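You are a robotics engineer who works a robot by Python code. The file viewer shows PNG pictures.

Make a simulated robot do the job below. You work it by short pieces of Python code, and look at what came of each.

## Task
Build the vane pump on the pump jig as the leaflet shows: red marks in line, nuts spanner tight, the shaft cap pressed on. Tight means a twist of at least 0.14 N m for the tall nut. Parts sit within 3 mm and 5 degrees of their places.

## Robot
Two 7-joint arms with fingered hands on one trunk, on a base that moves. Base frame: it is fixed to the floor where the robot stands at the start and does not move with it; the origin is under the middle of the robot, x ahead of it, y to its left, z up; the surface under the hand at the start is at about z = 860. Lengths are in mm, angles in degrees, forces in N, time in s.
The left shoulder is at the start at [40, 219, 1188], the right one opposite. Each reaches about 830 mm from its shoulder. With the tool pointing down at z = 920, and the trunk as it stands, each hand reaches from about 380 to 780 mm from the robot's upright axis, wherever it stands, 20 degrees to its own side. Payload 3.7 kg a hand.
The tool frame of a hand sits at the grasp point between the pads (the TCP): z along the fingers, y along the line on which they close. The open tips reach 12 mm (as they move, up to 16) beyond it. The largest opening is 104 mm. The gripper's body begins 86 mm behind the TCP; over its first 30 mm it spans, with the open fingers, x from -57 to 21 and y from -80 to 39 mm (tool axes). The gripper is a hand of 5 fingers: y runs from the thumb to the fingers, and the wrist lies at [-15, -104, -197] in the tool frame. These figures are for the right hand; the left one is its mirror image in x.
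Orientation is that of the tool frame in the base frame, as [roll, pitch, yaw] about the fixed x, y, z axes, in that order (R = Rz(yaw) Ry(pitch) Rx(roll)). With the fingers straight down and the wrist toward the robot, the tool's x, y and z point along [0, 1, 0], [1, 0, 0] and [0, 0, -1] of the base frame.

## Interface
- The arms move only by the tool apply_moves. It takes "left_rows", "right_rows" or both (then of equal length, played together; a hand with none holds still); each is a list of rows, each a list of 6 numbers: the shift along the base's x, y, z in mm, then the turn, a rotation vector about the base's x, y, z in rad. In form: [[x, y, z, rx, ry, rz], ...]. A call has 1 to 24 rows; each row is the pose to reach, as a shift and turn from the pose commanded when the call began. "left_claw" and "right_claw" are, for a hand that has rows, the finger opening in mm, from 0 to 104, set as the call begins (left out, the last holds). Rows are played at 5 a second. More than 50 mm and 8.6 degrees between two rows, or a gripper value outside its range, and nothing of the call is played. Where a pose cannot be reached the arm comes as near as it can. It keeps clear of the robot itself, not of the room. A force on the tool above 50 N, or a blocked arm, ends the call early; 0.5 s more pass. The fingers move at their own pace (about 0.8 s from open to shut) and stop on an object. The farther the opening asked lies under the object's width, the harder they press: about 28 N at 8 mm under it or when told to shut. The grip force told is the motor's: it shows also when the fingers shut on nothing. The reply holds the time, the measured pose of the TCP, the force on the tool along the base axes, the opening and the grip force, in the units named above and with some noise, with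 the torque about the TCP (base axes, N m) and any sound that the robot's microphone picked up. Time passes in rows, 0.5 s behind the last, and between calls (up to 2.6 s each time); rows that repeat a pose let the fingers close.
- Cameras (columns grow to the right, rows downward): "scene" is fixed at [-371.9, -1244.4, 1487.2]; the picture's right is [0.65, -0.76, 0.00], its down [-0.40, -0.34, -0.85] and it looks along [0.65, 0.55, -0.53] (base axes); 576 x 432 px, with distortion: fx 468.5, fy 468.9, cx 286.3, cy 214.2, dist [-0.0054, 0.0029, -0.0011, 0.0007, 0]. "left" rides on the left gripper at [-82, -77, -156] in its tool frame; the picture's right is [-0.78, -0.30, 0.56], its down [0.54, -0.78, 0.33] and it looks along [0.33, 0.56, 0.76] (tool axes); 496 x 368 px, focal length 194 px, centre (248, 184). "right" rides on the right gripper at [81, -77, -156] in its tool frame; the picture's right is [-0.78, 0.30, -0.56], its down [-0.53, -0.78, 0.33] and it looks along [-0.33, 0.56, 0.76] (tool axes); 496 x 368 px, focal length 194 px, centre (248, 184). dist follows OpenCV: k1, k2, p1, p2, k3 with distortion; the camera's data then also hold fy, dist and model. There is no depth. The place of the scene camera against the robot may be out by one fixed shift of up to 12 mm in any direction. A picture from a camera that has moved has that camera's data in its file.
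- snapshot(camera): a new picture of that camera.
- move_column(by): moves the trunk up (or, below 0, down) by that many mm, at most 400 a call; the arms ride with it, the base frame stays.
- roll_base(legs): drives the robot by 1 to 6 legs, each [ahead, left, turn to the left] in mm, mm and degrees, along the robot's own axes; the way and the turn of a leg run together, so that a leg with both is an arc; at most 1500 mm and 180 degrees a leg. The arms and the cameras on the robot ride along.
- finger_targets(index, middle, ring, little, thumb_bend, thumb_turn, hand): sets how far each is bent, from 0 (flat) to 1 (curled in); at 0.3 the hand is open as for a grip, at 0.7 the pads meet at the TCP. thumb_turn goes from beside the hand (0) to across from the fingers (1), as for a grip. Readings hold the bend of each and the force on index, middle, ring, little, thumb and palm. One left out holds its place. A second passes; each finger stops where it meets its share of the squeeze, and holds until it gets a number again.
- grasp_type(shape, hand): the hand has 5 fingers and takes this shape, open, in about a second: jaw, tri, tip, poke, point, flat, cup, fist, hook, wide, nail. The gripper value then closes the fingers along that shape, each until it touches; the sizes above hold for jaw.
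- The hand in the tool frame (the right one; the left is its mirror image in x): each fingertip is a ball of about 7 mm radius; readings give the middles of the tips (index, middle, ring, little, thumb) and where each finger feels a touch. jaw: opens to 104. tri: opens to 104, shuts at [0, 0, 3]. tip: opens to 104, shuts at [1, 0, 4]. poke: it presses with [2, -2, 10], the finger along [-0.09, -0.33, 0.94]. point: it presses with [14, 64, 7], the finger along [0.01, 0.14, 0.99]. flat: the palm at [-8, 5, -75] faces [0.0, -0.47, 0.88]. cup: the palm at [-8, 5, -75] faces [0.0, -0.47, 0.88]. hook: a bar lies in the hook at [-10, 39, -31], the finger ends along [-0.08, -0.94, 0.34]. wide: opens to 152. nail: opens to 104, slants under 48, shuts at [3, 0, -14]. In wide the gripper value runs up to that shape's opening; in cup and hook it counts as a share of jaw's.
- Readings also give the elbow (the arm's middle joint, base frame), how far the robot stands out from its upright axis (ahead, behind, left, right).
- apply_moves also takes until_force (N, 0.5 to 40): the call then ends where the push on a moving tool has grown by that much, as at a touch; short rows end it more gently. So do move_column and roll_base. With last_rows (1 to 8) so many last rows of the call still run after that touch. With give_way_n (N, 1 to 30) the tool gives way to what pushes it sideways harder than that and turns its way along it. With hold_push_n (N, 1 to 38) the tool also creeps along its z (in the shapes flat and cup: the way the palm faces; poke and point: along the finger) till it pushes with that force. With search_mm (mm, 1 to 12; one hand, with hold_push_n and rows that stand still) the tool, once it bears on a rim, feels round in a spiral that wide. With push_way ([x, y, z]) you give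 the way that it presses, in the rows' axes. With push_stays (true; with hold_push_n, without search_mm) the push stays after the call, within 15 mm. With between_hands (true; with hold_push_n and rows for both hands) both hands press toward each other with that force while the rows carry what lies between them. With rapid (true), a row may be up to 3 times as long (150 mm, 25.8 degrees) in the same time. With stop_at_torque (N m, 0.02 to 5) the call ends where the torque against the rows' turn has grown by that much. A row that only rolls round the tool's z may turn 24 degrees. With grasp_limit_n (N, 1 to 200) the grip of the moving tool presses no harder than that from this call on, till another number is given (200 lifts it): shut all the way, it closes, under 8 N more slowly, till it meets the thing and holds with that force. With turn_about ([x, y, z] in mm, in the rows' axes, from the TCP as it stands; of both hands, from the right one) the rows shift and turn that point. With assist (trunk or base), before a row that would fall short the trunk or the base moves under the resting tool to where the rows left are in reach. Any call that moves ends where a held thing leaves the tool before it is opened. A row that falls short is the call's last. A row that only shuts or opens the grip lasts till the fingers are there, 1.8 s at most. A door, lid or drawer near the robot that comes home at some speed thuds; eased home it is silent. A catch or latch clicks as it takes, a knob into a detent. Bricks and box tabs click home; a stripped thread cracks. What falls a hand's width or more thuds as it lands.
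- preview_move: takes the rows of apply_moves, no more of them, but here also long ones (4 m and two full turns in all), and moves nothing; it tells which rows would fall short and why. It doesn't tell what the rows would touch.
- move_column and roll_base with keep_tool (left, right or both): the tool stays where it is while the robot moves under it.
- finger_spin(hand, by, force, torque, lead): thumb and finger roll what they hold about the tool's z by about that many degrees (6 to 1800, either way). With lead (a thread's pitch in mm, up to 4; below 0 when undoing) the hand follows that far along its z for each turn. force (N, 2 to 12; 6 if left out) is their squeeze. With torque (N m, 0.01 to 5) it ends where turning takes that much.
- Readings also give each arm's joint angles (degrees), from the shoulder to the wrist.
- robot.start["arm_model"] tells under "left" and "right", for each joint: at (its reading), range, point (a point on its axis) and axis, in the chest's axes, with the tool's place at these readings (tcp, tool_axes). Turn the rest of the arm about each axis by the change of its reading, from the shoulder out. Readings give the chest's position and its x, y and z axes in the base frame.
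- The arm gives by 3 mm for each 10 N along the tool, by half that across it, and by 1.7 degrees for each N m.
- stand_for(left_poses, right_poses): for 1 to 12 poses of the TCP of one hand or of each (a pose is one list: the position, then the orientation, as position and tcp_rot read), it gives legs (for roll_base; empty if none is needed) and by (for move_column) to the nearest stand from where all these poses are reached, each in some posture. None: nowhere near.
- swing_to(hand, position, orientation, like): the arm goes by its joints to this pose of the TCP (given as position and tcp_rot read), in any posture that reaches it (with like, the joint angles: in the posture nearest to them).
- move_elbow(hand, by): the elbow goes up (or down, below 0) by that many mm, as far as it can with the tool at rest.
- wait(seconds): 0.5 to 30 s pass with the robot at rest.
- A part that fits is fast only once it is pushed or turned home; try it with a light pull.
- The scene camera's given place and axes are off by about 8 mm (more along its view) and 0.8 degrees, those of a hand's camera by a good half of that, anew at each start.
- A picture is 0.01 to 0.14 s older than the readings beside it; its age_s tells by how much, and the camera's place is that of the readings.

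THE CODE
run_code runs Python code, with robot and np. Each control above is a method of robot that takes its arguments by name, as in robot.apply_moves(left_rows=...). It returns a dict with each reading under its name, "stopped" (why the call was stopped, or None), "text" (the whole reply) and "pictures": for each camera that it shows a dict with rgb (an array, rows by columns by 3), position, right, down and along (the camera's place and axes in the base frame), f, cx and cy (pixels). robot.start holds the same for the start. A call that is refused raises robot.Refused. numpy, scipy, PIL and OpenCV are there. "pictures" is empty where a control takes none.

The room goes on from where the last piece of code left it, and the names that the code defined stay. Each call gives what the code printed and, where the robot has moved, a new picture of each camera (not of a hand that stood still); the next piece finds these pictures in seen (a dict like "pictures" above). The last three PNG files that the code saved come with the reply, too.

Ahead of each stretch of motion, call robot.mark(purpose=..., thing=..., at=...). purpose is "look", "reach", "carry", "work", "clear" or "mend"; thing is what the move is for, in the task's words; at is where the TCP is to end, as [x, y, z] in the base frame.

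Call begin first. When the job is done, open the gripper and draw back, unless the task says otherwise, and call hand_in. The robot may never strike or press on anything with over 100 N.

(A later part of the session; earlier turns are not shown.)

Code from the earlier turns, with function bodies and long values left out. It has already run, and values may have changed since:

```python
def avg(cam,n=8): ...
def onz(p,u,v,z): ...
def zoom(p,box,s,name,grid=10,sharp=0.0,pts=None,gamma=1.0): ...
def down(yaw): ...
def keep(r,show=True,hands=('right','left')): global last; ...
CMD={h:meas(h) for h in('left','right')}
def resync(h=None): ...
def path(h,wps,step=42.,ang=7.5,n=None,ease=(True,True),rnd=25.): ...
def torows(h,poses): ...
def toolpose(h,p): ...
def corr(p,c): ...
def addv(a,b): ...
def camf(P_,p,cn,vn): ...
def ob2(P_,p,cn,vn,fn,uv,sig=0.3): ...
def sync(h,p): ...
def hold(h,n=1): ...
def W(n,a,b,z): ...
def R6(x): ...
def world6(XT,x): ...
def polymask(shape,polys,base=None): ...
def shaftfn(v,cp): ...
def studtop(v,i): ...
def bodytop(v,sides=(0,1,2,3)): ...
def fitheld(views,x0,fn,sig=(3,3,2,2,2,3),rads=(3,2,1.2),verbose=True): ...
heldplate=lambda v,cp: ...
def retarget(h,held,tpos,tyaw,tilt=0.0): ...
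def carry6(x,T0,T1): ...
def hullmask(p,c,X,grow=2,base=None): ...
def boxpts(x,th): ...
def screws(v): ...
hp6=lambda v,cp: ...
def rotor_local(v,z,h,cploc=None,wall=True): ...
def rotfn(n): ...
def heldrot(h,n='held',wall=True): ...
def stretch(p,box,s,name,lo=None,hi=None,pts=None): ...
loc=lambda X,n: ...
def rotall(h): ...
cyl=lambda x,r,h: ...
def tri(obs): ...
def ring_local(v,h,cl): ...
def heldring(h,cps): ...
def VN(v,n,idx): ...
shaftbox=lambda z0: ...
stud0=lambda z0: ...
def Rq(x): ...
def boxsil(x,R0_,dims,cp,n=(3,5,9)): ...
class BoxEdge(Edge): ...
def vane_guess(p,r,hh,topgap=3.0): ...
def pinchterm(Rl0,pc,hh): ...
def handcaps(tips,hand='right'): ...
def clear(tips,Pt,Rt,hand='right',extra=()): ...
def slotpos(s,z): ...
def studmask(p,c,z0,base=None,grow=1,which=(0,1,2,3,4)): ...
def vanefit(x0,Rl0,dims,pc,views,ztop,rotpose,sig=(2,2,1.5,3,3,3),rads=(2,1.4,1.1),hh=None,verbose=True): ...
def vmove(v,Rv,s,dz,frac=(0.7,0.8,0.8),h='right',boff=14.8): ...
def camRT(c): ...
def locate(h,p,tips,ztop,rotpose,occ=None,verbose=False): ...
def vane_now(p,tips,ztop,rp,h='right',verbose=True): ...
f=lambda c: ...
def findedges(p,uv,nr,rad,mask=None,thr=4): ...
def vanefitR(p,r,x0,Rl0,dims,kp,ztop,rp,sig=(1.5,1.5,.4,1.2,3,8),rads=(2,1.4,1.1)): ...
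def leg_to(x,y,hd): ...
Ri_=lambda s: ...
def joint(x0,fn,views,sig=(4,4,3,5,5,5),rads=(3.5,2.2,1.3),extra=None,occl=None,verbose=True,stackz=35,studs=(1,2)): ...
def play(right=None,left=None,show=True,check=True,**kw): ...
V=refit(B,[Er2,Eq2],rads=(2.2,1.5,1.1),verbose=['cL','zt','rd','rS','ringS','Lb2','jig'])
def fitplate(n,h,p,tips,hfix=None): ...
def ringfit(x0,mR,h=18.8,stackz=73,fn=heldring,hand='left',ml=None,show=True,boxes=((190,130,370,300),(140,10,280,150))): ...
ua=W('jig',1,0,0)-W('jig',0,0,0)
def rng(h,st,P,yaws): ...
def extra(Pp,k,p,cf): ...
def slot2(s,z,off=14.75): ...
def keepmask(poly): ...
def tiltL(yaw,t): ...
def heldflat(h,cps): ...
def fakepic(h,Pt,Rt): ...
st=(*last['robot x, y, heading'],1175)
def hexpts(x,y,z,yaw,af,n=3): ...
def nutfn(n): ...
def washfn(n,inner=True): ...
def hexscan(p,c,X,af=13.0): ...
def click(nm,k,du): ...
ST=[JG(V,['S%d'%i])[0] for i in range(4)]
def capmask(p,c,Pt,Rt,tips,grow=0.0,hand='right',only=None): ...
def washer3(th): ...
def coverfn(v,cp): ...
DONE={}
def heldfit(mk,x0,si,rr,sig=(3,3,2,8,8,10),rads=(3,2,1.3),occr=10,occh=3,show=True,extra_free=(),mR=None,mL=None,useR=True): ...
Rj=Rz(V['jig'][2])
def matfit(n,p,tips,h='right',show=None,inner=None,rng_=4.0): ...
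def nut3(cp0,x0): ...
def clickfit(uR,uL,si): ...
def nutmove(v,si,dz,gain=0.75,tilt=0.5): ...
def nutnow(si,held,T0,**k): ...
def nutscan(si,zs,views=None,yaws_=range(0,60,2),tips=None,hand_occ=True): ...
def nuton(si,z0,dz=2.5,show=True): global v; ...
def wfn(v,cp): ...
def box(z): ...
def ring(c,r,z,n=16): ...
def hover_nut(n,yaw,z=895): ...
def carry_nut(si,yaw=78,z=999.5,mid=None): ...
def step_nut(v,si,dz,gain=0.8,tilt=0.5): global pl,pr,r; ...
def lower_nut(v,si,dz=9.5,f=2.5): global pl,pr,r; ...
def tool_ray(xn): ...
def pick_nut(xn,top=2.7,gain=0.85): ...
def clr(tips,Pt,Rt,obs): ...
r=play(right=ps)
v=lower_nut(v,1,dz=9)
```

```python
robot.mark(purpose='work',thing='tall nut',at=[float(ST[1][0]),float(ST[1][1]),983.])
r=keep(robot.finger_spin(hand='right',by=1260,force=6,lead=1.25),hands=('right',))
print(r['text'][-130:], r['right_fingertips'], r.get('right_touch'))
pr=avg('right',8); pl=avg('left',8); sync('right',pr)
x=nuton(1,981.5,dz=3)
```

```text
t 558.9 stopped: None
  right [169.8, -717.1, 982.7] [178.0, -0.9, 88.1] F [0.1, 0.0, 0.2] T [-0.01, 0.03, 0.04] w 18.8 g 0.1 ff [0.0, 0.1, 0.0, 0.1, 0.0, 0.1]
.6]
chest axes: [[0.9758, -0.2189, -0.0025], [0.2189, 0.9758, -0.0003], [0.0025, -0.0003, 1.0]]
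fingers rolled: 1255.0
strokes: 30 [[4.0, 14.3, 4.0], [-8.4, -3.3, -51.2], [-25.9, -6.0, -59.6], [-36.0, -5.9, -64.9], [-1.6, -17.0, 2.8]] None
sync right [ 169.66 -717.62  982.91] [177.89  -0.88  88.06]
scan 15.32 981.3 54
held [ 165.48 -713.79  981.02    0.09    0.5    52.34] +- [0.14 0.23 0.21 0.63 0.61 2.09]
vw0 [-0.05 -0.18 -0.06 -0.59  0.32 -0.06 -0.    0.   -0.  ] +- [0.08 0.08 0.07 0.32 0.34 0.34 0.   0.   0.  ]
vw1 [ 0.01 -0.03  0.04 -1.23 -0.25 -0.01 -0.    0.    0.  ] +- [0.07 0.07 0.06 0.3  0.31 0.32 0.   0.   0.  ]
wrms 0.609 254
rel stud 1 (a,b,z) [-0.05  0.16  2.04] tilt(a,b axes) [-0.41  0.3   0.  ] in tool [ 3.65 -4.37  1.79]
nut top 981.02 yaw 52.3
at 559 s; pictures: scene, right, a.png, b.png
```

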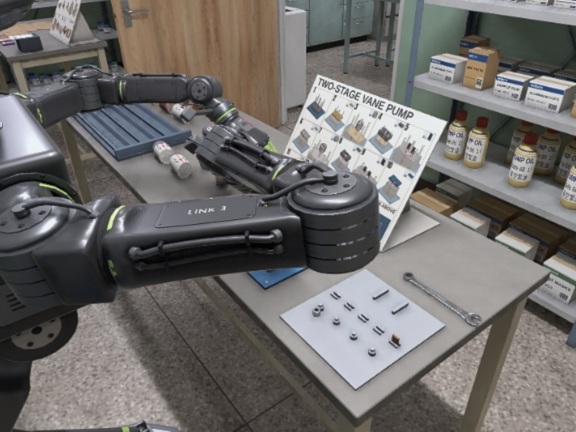

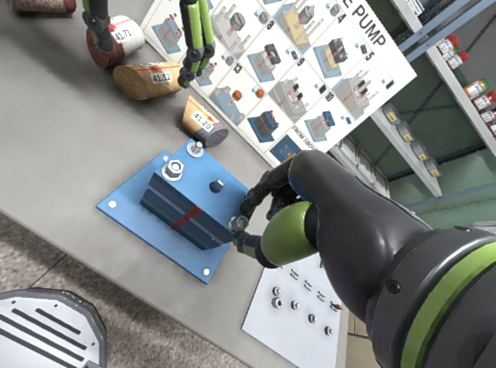

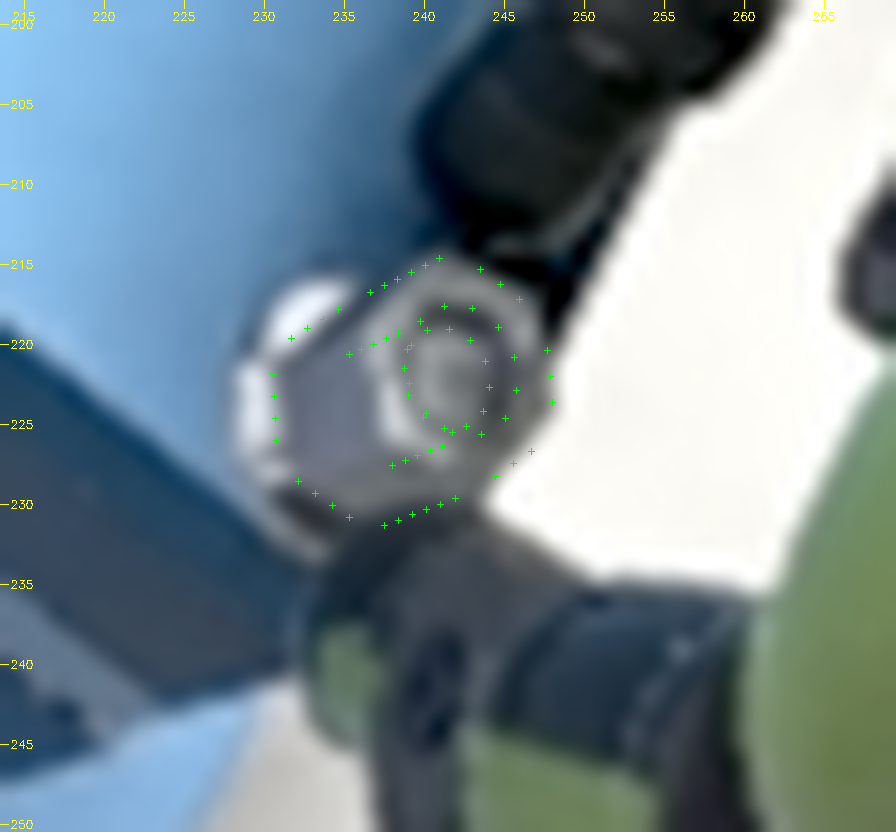

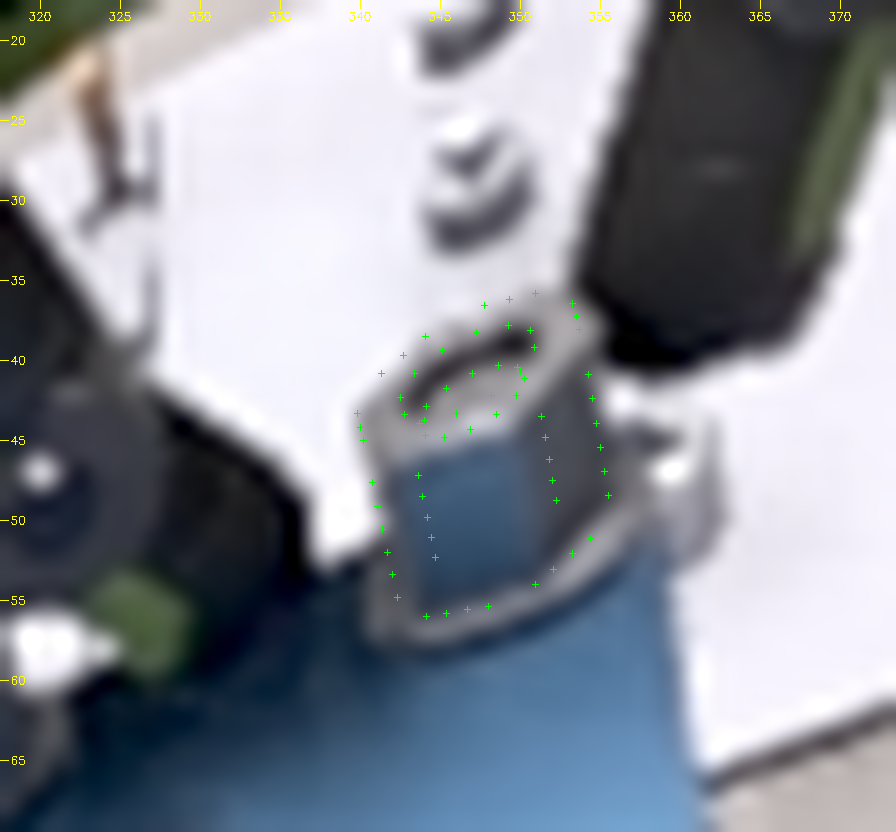

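```python
r=keep(robot.finger_spin(hand='right',by=180,force=6,lead=0.3),hands=('right',))
print(r['text'][-130:], r['right_fingertips'], r.get('right_touch'))
pr=avg('right',8); pl=avg('left',8); sync('right',pr)
x=nuton(1,981.0,dz=1.2)
```

```text
t 575.8 stopped: None
  right [169.8, -717.1, 982.7] [177.9, -1.0, 88.1] F [0.7, 0.7, -0.1] T [-0.02, 0.01, 0.01] w 15.3 g 0.0 ff [0.0, 0.0, 0.0, 0.1, 0.0, 0.0]
72.6]
chest axes: [[0.9757, -0.2189, -0.0025], [0.2189, 0.9757, -0.0003], [0.0025, -0.0003, 1.0]]
fingers rolled: 191.0
strokes: 7 [[7.1, 12.0, 4.1], [-9.0, -2.6, -51.1], [-25.9, -6.0, -59.6], [-37.1, -7.3, -64.3], [-5.8, -17.1, 3.3]] None
sync right [ 169.64 -717.55  982.92] [177.9   -0.87  88.06]
scan 15.31 981.0 58
held [ 165.42 -713.82  981.04    0.11    0.39   56.54] +- [0.13 0.22 0.21 0.63 0.6  1.88]
vw0 [-0.04 -0.18 -0.06 -0.56  0.4  -0.03 -0.    0.   -0.  ] +- [0.08 0.08 0.06 0.32 0.33 0.33 0.   0.   0.  ]
vw1 [ 0.01 -0.05  0.01 -1.18 -0.17 -0.11 -0.    0.    0.  ] +- [0.07 0.07 0.06 0.3  0.31 0.32 0.   0.   0.  ]
wrms 0.584 272
rel stud 1 (a,b,z) [-0.1   0.12  2.06] tilt(a,b axes) [-0.32  0.25  0.  ] in tool [ 3.56 -4.41  1.77]
nut top 981.04 yaw 56.5
at 576 s; pictures: scene, right, a.png, b.png
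```

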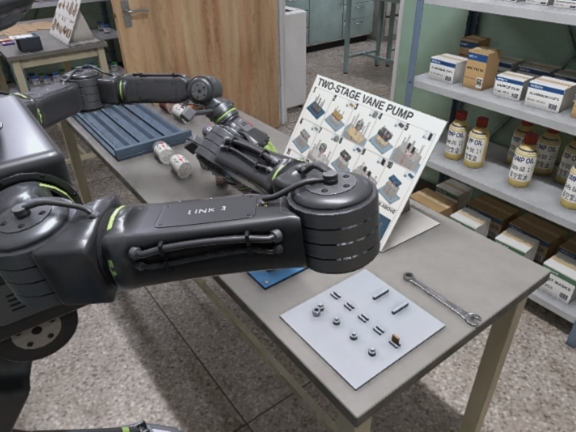

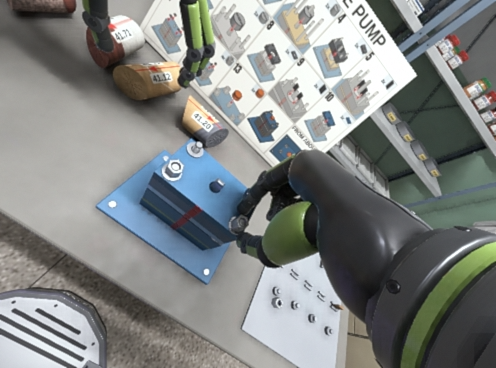

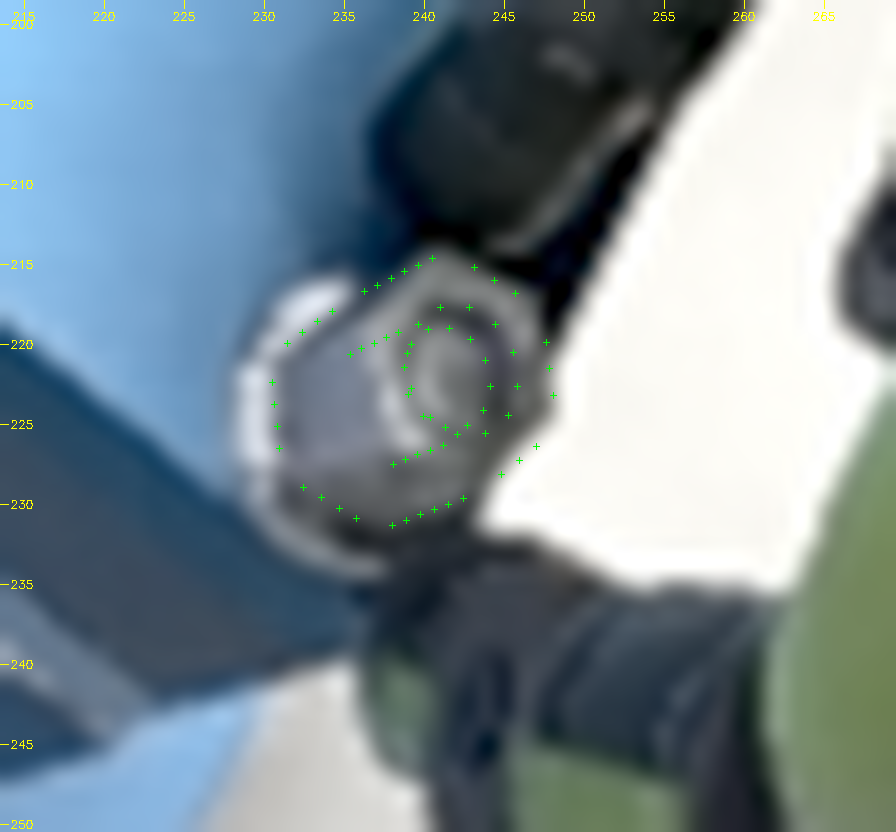

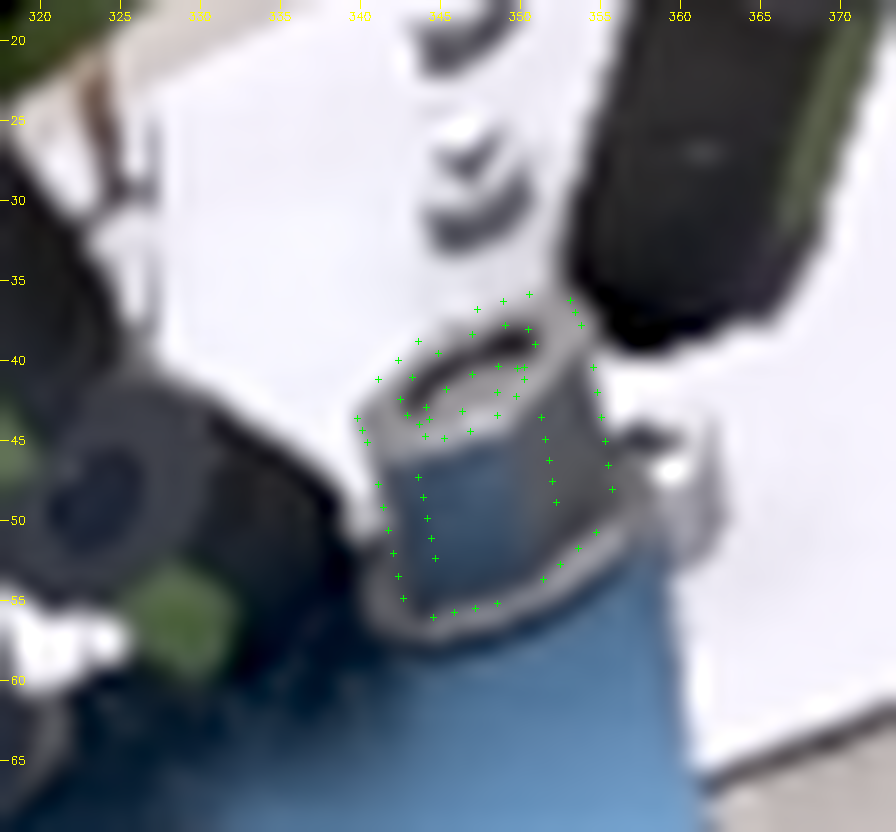

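```python
DONE[1]=14
resync('right')
P,R=hover_nut('nA',179.3,z=896)
P0=CMD['right'][0]; up=np.r_[P0[:2],1014]; d=P-up; d[2]=0; d/=np.linalg.norm(d)
ps=path('right',[(up,None),(up+d*65+[0,0,2],125),(P+[0,0,30],179.3),(P,179.3)],rnd=10,ang=8.2)
for p_,R_ in ps: print(np.round(p_,1),round(np.degrees(np.arctan2(R_[1,0],R_[0,0])),1))
print(robot.preview_move(right_rows=torows('right',ps))['text'])
print(rng('right',st,P,[150,160,170,180,190,200]))
```

```text
[ 169.8 -717.1 1000.4] 88.1
[ 167.7 -724.7 1014.2] 92.6
[ 164.1 -737.7 1014.7] 100.3
[ 160.5 -750.8 1015.1] 107.9
[ 156.9 -763.8 1015.5] 115.6
[ 153.3 -776.8 1015.9] 123.3
[ 149.8 -789.4 1006.2] 130.9
[ 146.3 -802.   993.4] 138.6
[ 142.8 -814.5  980.7] 146.3
[ 139.4 -827.   967.9] 154.0
[ 135.9 -839.6  955.2] 161.7
[ 132.4 -852.1  942.5] 169.4
[ 129.  -864.6  929.7] 177.1
[ 128.  -868.3  907.8] 179.3
[ 128.  -868.3  896. ] 179.3
every row is in reach
right fingertips at the last pose, as now bent (base frame): [[120.0, -856.0, 892.0], [136.0, -871.0, 947.0], [152.0, -875.0, 955.0], [164.0, -876.0, 961.0], [133.0, -885.0, 893.0]]
[36, 40, 44, 41, 35, 29]
at 576 s; pictures: scene
```

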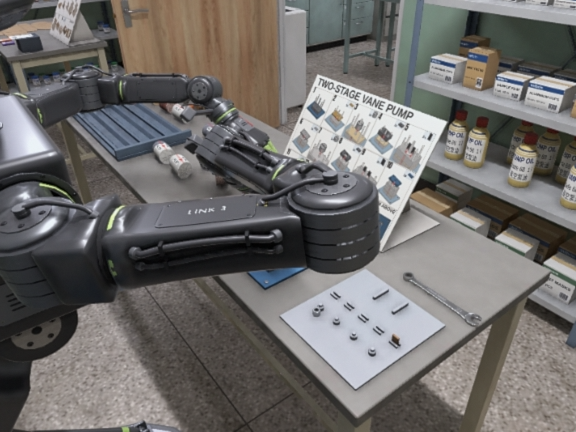

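```python
robot.mark(purpose='reach',thing='tall nut',at=[float(P[0]),float(P[1]),877.])
r=play(right=ps,right_claw=21)
pr=avg('right',8); sync('right',pr); tips=r['right_fingertips']; print(tips)
xn=matfit('nA',pr,tips,show='a.png'); print(tool_ray(xn))
```

```text
t 579.8 stopped: None
  right [126.3, -867.7, 898.0] [179.9, 0.2, 179.4] F [0.9, -0.2, 0.1] T [0.03, 0.02, -0.02] w 22.8 g 0.0 ff [0.0, 0.0, 0.0, 0.1, 0.0, 0.1]
  >> right joints allow a turn about the tool's z of: [200.0, -130.0]
sync right [ 126.72 -867.62  898.92] [179.89   0.2  179.41]
[[0.8, 17.0, 3.7], [-9.3, -3.5, -46.6], [-24.6, -7.1, -55.5], [-35.4, -8.1, -62.3], [0.0, -18.0, 3.8]]
nA [ 128.06 -866.66  874.44   29.6 ] +- [0.25 0.23 0.3  2.76]
wrms 0.625 22
nA in tool [-1.24  0.92 24.49]
[-0.95  0.64 23.84]
at 580 s; pictures: scene, right, a.png
```

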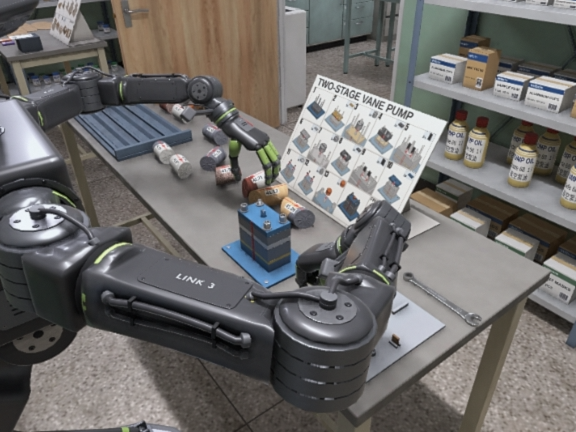

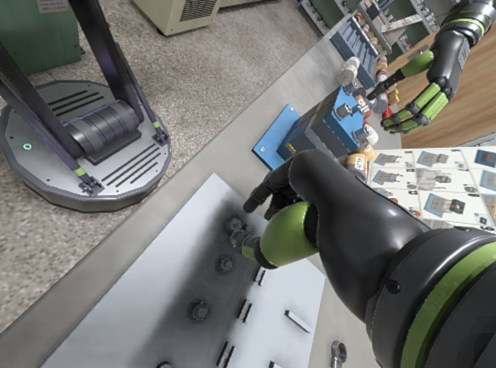

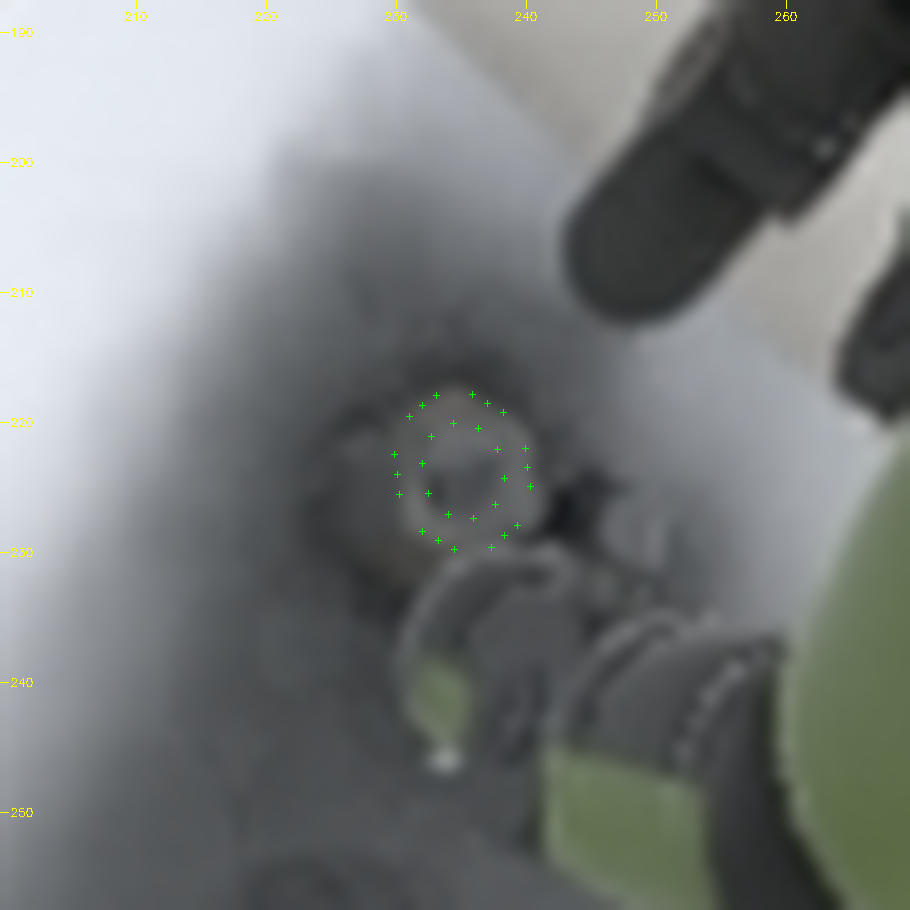

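```python
R_nA=pr
r=pick_nut(xn,top=2.7,gain=0.8)
pr=avg('right',6); print(toolpose('right',pr)[0],r.get('right_touch'))
zoom(pr,(205,185,285,255),11,'a.png',gamma=0.6)
```

```text
nut in tool [-0.95  0.64 23.84]
t 581.5 stopped: stopped in row 4 (right hand): the force on the tool changed by as much as was asked; the commanded pose now lies on the row's line, as far along as the tool got
  right [126.4, -867.1, 877.2] [179.9, 0.1, 179.4] F [-0.2, -0.6, 2.3] T [0.0, 0.03, 0.01] w 20.3 g 0.2 ff [2.2, 0.0, 0.1, 0.0, 0.1, 0.0]
  >> right joints allow a turn about the tool's z of: [200.0, -130.0] | stopped in row 4 (right hand): the force on the tool changed by as much as was asked; the commanded pose now lies on the row's line, as far along as the tool got
[ 127.48 -865.2   878.85] [[3.3, 19.1, 13.1], None, None, None, None]
at 582 s; pictures: scene, right, a.png
```

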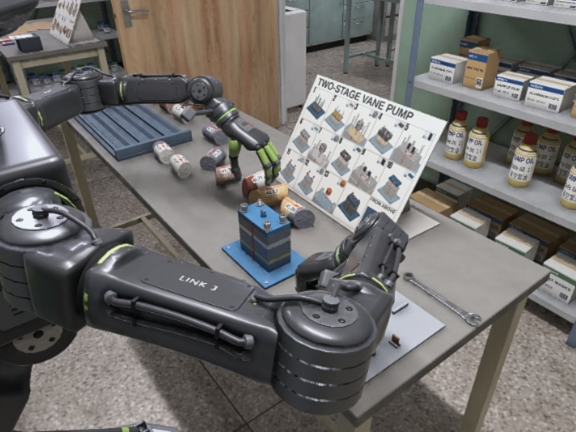

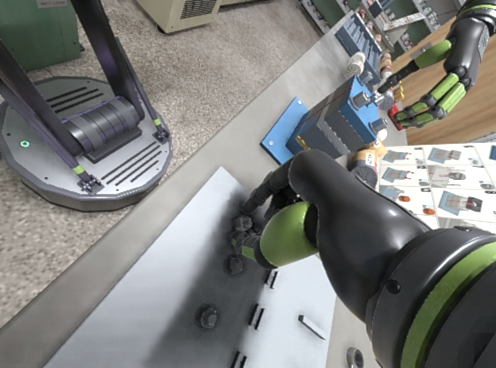

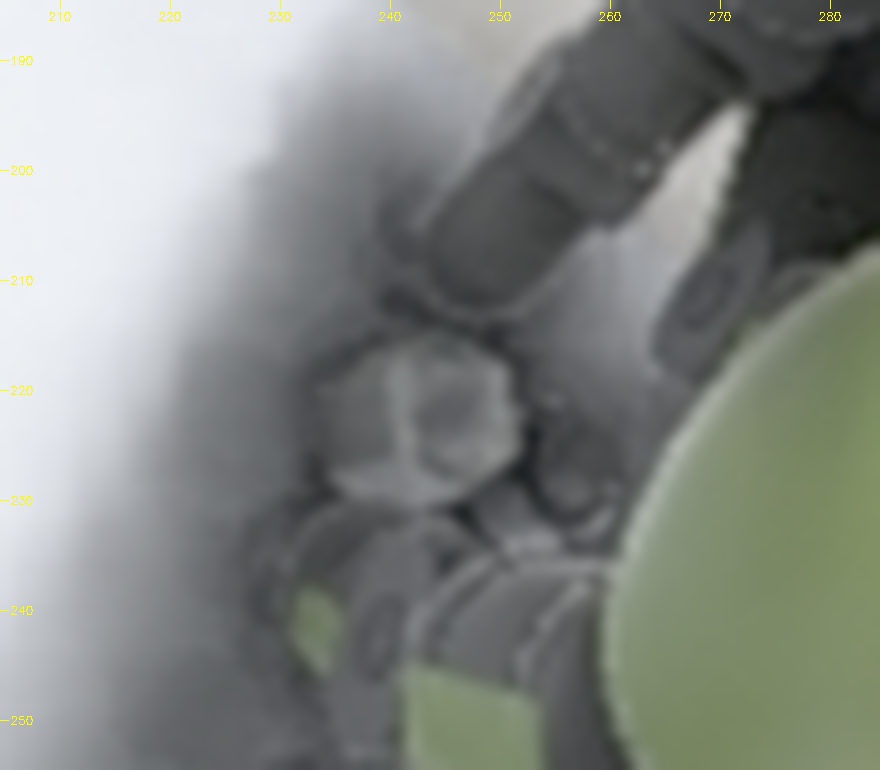

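```python
def px2tool(u,v_,z):
    c=corr(pr,V['cR']); Pt,Rt=toolpose('right',pr); X=onz(c,u,v_,Pt[2]-z); return Rt.T@(X-Pt)
t=px2tool(246,221.7,2.7); print(t, px2tool(243.5,220.3,2.4))
resync('right'); P0,R0=CMD['right']
d=R0@np.array([(t[0]-0.5)*0.8,0,0]); d[2]=0.4
r=play(right=[(P0+d,R0)],check=False)
r=play(right=hold('right',2),right_claw=0,grasp_limit_n=7,check=False)
pr=avg('right',6); print(toolpose('right',pr)[0],r['right_fingertips'],r.get('right_touch'))
zoom(pr,(205,185,285,255),11,'a.png',gamma=0.6)
```

```text
[-1.68 -0.9   2.7 ] [ 1.67 -1.14  2.39]
t 582.1 stopped: None
  right [129.9, -866.7, 877.8] [179.9, 0.1, 179.4] F [-0.8, -0.8, -0.2] T [0.02, 0.02, 0.01] w 21.4 g 0.0 ff [0.4, 0.0, 0.0, 0.0, 0.1, 0.0]
  >> right joints allow a turn about the tool's z of: [200.0, -130.0]
t 583.6 stopped: None
  right [129.7, -866.7, 877.6] [179.9, 0.2, 179.4] F [-0.2, 0.2, 1.0] T [0.02, 0.01, -0.03] w 7.7 g 6.9 ff [7.3, 0.0, 0.1, 0.0, 7.2, 0.0]
  >> right joints allow a turn about the tool's z of: [200.0, -130.0]
[ 130.25 -865.48  877.05] [[0.8, 10.1, 3.6], [-9.9, -3.2, -52.6], [-25.2, -7.2, -62.1], [-36.6, -7.6, -67.0], [-0.3, -12.9, 2.9]] [[1.0, 5.4, 3.5], None, None, None, [0.3, -7.6, 3.2]]
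at 584 s; pictures: scene, right, a.png
```

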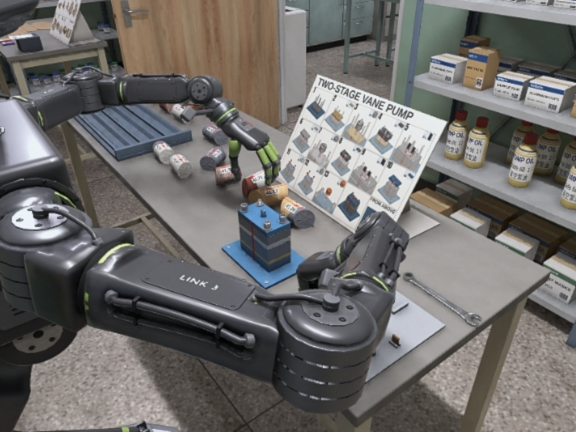

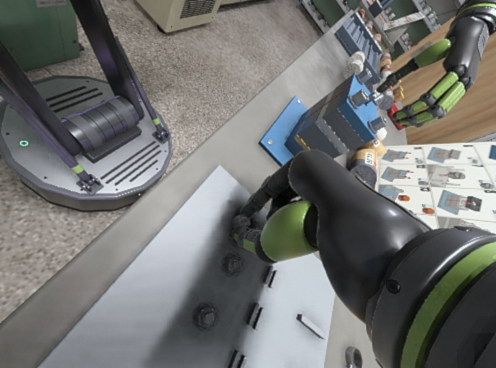

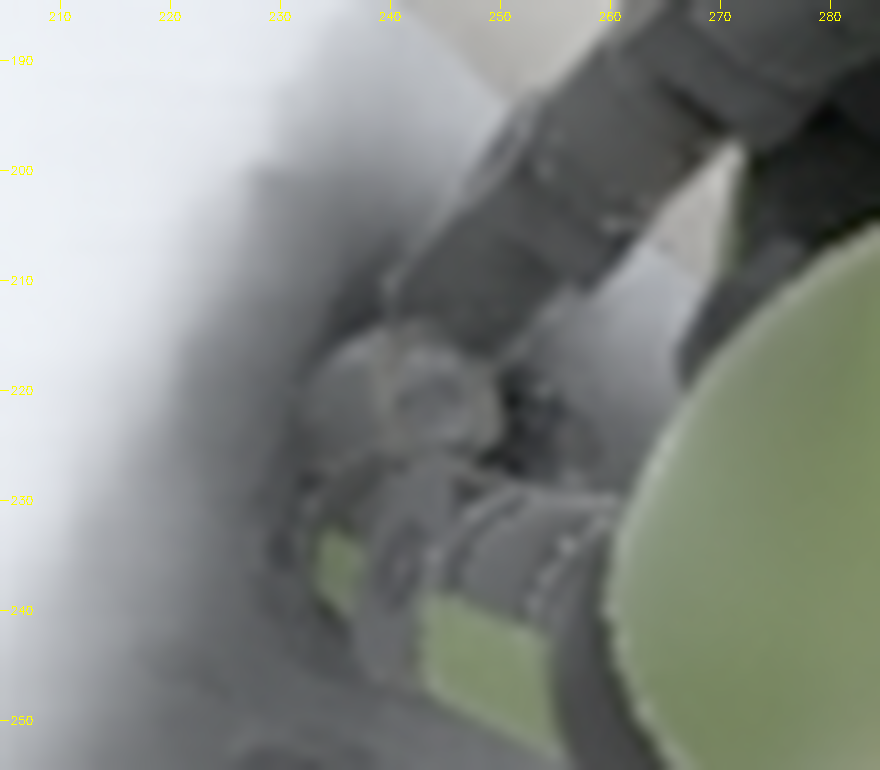

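```python
resync('right')
R=down(88); P=np.r_[ST[3][:2],999.5]-R@np.array([1.0,-1.0,0]); P0,R0=CMD['right']; d=P-P0; d[2]=0; L=np.linalg.norm(d); d/=L
ps=[(P0+[0,0,4],R0),(P0+[0,0,15],R0)]; sv=CMD['right']; CMD['right']=ps[-1]
ps+=path('right',[(P0+[0,0,40],None),(np.r_[(P0+d*95)[:2],1017],130),(np.r_[P[:2],1017],88),(P,88)],ease=(False,True),rnd=12,step=40,ang=8.2); CMD['right']=sv
for p_,R_ in ps: print(np.round(p_,1),round(np.degrees(np.arctan2(R_[1,0],R_[0,0])),1))
robot.mark(purpose='carry',thing='tall nut',at=[float(ST[3][0]),float(ST[3][1]),987.])
r=play(right=ps)
pr=avg('right',8); pl=avg('left',8); print(r['right_fingertips'],r['right_touch']); sync('right',pr)
Pt,Rt=toolpose('right',pr)
x0=np.r_[Pt+Rt@np.array([1.2,-1,2.5]),0,0,-2]
v=heldfit(nut3,x0,3,r,sig=(2,2,2,8,8,10),rads=(2.5,1.8,1.3,1.1),occr=8.5,occh=12)
x=v['held']; print('nut bottom rel',Rj.T@(x[:3]+R6(x)@np.array([0,0,-12.])-ST[3]))
```

```text
[ 129.7 -866.7  881.6] 179.4
[ 129.7 -866.7  892.6] 179.4
[ 132.1 -860.7  924.3] 176.1
[ 137.6 -847.3  939.6] 168.5
[ 143.1 -833.8  954.8] 160.9
[ 148.6 -820.3  970. ] 153.3
[ 154.1 -806.8  985.3] 145.8
[ 159.5 -793.3 1000.5] 138.2
[ 165.2 -779.3 1015. ] 130.6
[ 174.6 -756.2 1017. ] 123.1
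[ 184.6 -731.7 1017. ] 115.5
[ 194.6 -707.1 1017. ] 107.9
[ 204.5 -682.6 1017. ] 100.3
[ 214.5 -658.1 1017. ] 92.8
[ 220.6 -643.2 1010.5] 88.2
[ 220.8 -642.6  999.5] 88.0
t 588.1 stopped: None
  right [223.5, -644.6, 1001.2] [179.9, -0.1, 88.1] F [0.6, 0.6, 0.0] T [-0.02, 0.01, 0.01] w 7.4 g 6.9 ff [7.2, 0.1, 0.0, 0.0, 7.1, 0.1]
  >> right joints allow a turn about the tool's z of: [120.0, -210.0]
[[0.8, 10.1, 3.6], [-9.6, -1.9, -58.6], [-25.7, -3.0, -65.9], [-36.8, -6.0, -70.0], [0.7, -12.8, 3.5]] [[0.5, 4.8, 4.1], None, None, None, [0.6, -7.3, 3.2]]
sync right [ 222.25 -643.31 1002.5 ] [179.87  -0.11  88.12]
held [ 220.52 -641.44  999.6     0.14    0.25   -0.67] +- [0.19 0.37 0.35 1.42 1.16 2.32]
vw0 [ 0.01 -0.1   0.09 -0.64  0.42  0.13  0.    0.   -0.  ] +- [0.08 0.07 0.07 0.34 0.33 0.38 0.   0.   0.  ]
vw1 [ 0.03  0.02 -0.1  -0.52 -0.71 -0.12 -0.   -0.    0.  ] +- [0.07 0.07 0.07 0.31 0.33 0.34 0.   0.   0.  ]
wrms 0.551 205
rel stud 3 (a,b,z) [ 0.63  0.25 20.62] tilt(a,b axes) [0.09 0.28 0.  ] in tool [ 1.81 -1.8   2.9 ]
nut bottom rel [0.57 0.27 8.62]
at 588 s; pictures: scene, right, a.png, b.png
```

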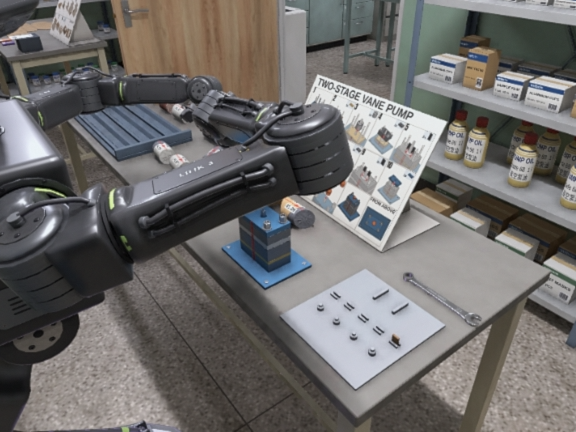

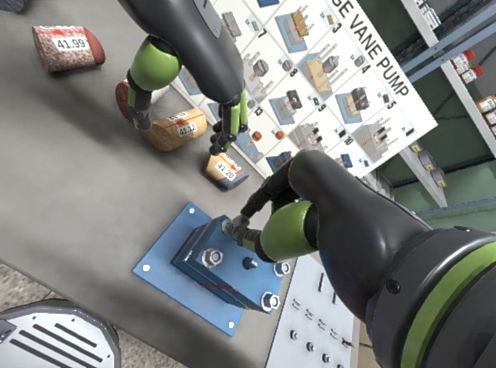

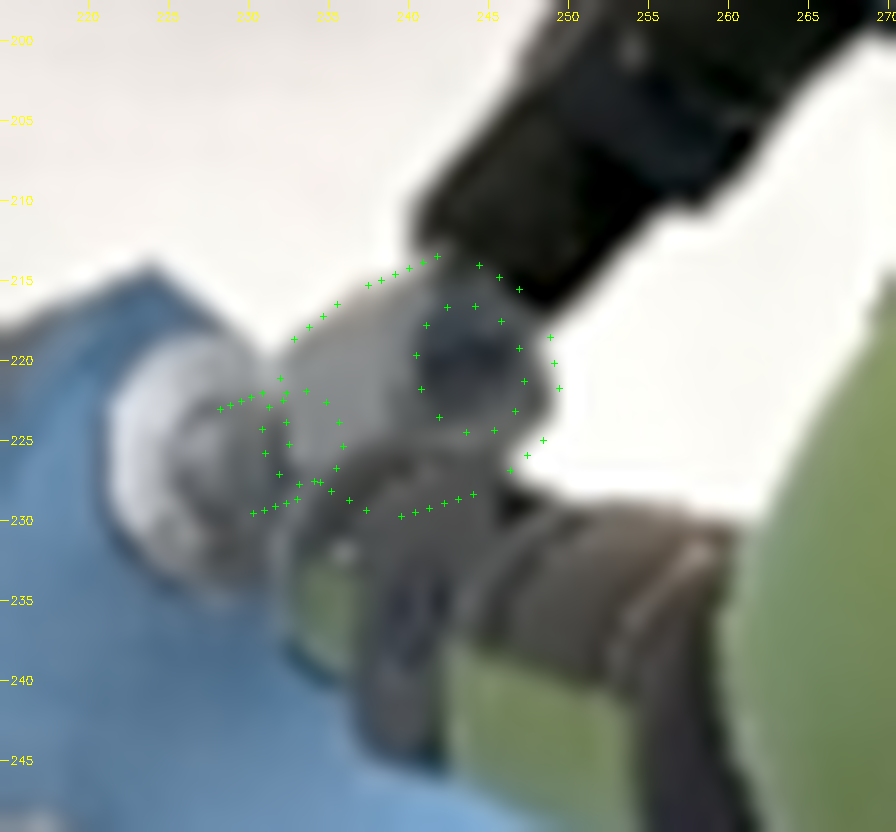

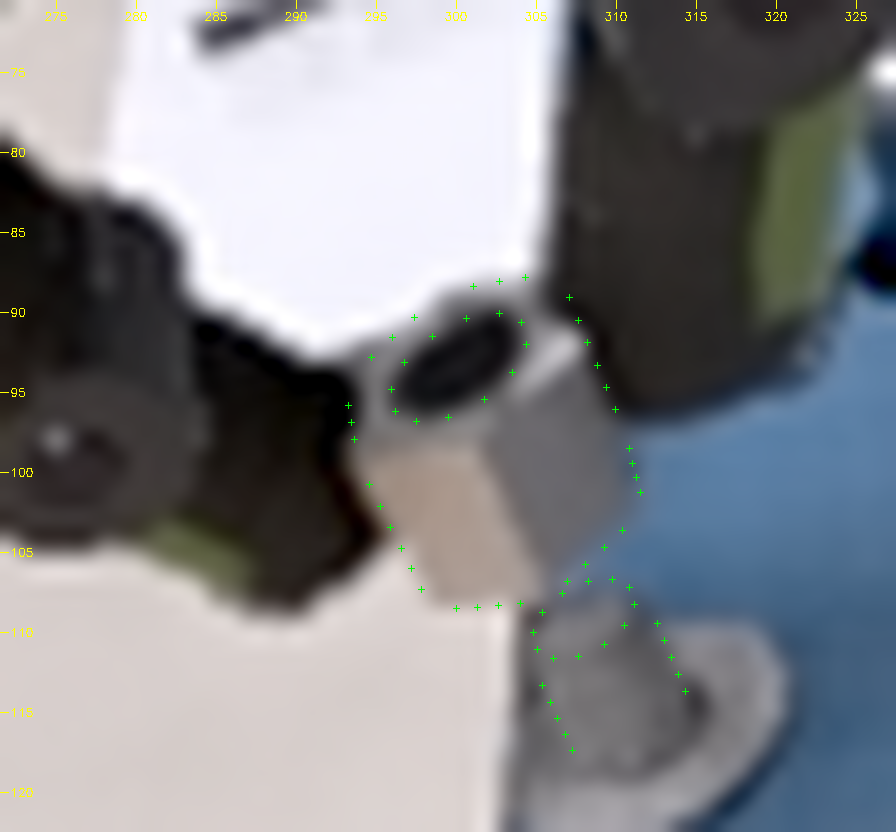

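```python
v=step_nut(v,3,2.0,gain=0.8,tilt=0.0)
```

```text
nut bottom rel [0.57 0.27 8.62]
t 588.8 stopped: None
  right [221.6, -643.8, 994.2] [179.9, -0.1, 88.1] F [-0.4, 0.2, -0.3] T [-0.03, 0.0, 0.0] w 7.4 g 7.2 ff [7.1, 0.0, 0.0, 0.0, 7.1, 0.0]
  >> right joints allow a turn about the tool's z of: [120.0, -210.0]
sync right [ 221.19 -643.61  994.72] [179.89  -0.08  88.11]
held [ 218.78 -641.57  992.28    0.89    0.35   -2.22] +- [0.2  0.38 0.38 1.23 1.27 2.05]
vw0 [ 0.03 -0.06  0.02 -0.7   0.71 -0.1   0.    0.   -0.  ] +- [0.08 0.07 0.07 0.34 0.32 0.36 0.   0.   0.  ]
vw1 [ 0.01  0.04 -0.06 -0.3  -0.83  0.3  -0.   -0.    0.  ] +- [0.08 0.08 0.07 0.35 0.36 0.39 0.   0.   0.  ]
wrms 0.492 187
rel stud 3 (a,b,z) [-1.03 -0.24 13.31] tilt(a,b axes) [ 0.82  0.5  -0.  ] in tool [ 1.95 -2.47  2.43]
nut bottom rel [-1.14 -0.07  1.31]
at 589 s; pictures: scene, right, a.png, b.png
```

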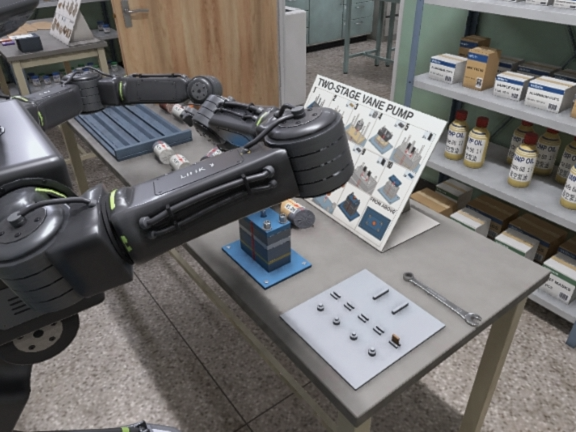

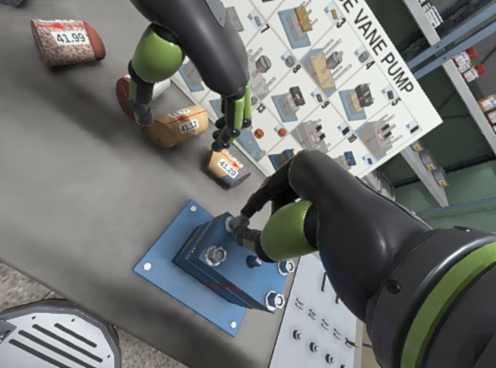

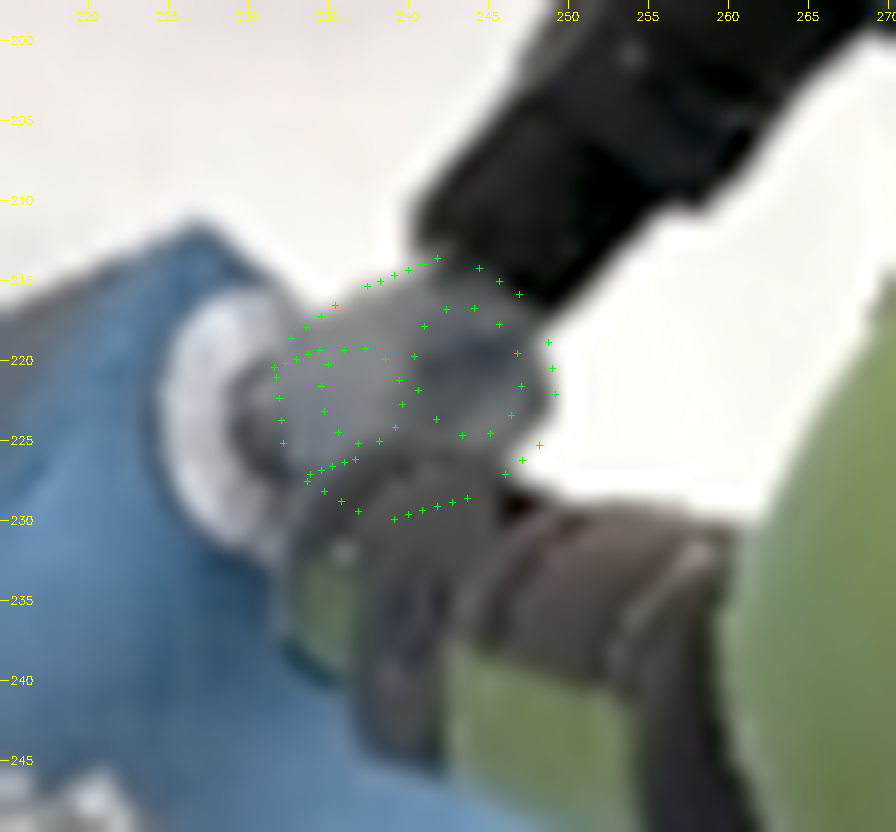

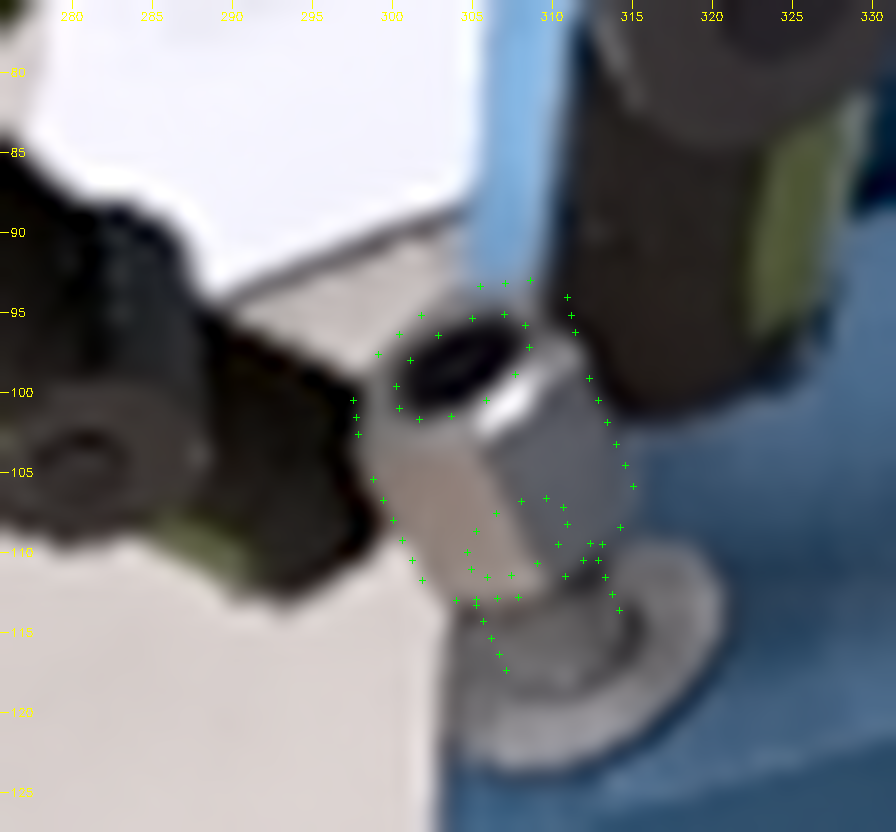

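```python
held=v['held'].copy(); T0=toolpose('right',pr); P0,R0=CMD['right']; d=ua*0.7
ps=[(P0+d-[0,0,k],R0) for k in (0.3,2,4,5.5,7,8.5,10)]
r=play(right=ps,check=False,until_force=2.5)
pr=avg('right',8); pl=avg('left',8); sync('right',pr); v=nutnow(3,held,T0); print(r['right_fingertips'],r['right_touch'])
```

```text
t 590.6 stopped: stopped in row 7 (right hand): the force on the tool changed by as much as was asked; the commanded pose now lies on the row's line, as far along as the tool got
  right [221.0, -643.2, 986.9] [179.9, -0.1, 88.1] F [0.1, -1.1, 1.0] T [0.0, -0.07, 0.04] w 6.6 g 7.4 ff [8.0, 0.1, 0.1, 0.0, 6.8, 0.1]
  >> right joints allow a turn about the tool's z of: [120.0, -210.0] | stopped in row 7 (right hand): the force on the tool changed by as much as was asked; the commanded pose now lies on the row's line, as far along as the tool got
sync right [ 221.63 -642.97  987.88] [179.83  -0.09  87.96]
held [ 219.78 -641.59  985.23    1.5    -0.46   -1.22] +- [0.19 0.34 0.36 1.19 1.09 1.94]
vw0 [-0.03 -0.08 -0.02 -0.72  0.49  0.11  0.    0.   -0.  ] +- [0.07 0.07 0.07 0.32 0.32 0.34 0.   0.   0.  ]
vw1 [ 0.03  0.02 -0.08 -0.19 -0.77  0.25 -0.   -0.    0.  ] +- [0.07 0.08 0.07 0.34 0.35 0.36 0.   0.   0.  ]
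wrms 0.533 197
rel stud 3 (a,b,z) [-0.05 -0.05  6.25] tilt(a,b axes) [ 1.56 -0.17 -0.  ] in tool [ 1.31 -1.91  2.65]
nut bottom rel [-0.02  0.28 -5.75]
[[0.8, 10.1, 3.6], [-9.6, -1.9, -58.6], [-25.7, -3.0, -65.9], [-36.8, -6.0, -70.0], [-0.5, -12.8, 3.5]] [[0.8, 5.4, 4.4], None, None, None, [-0.2, -7.0, 2.5]]
at 591 s; pictures: scene, right, a.png, b.png
```

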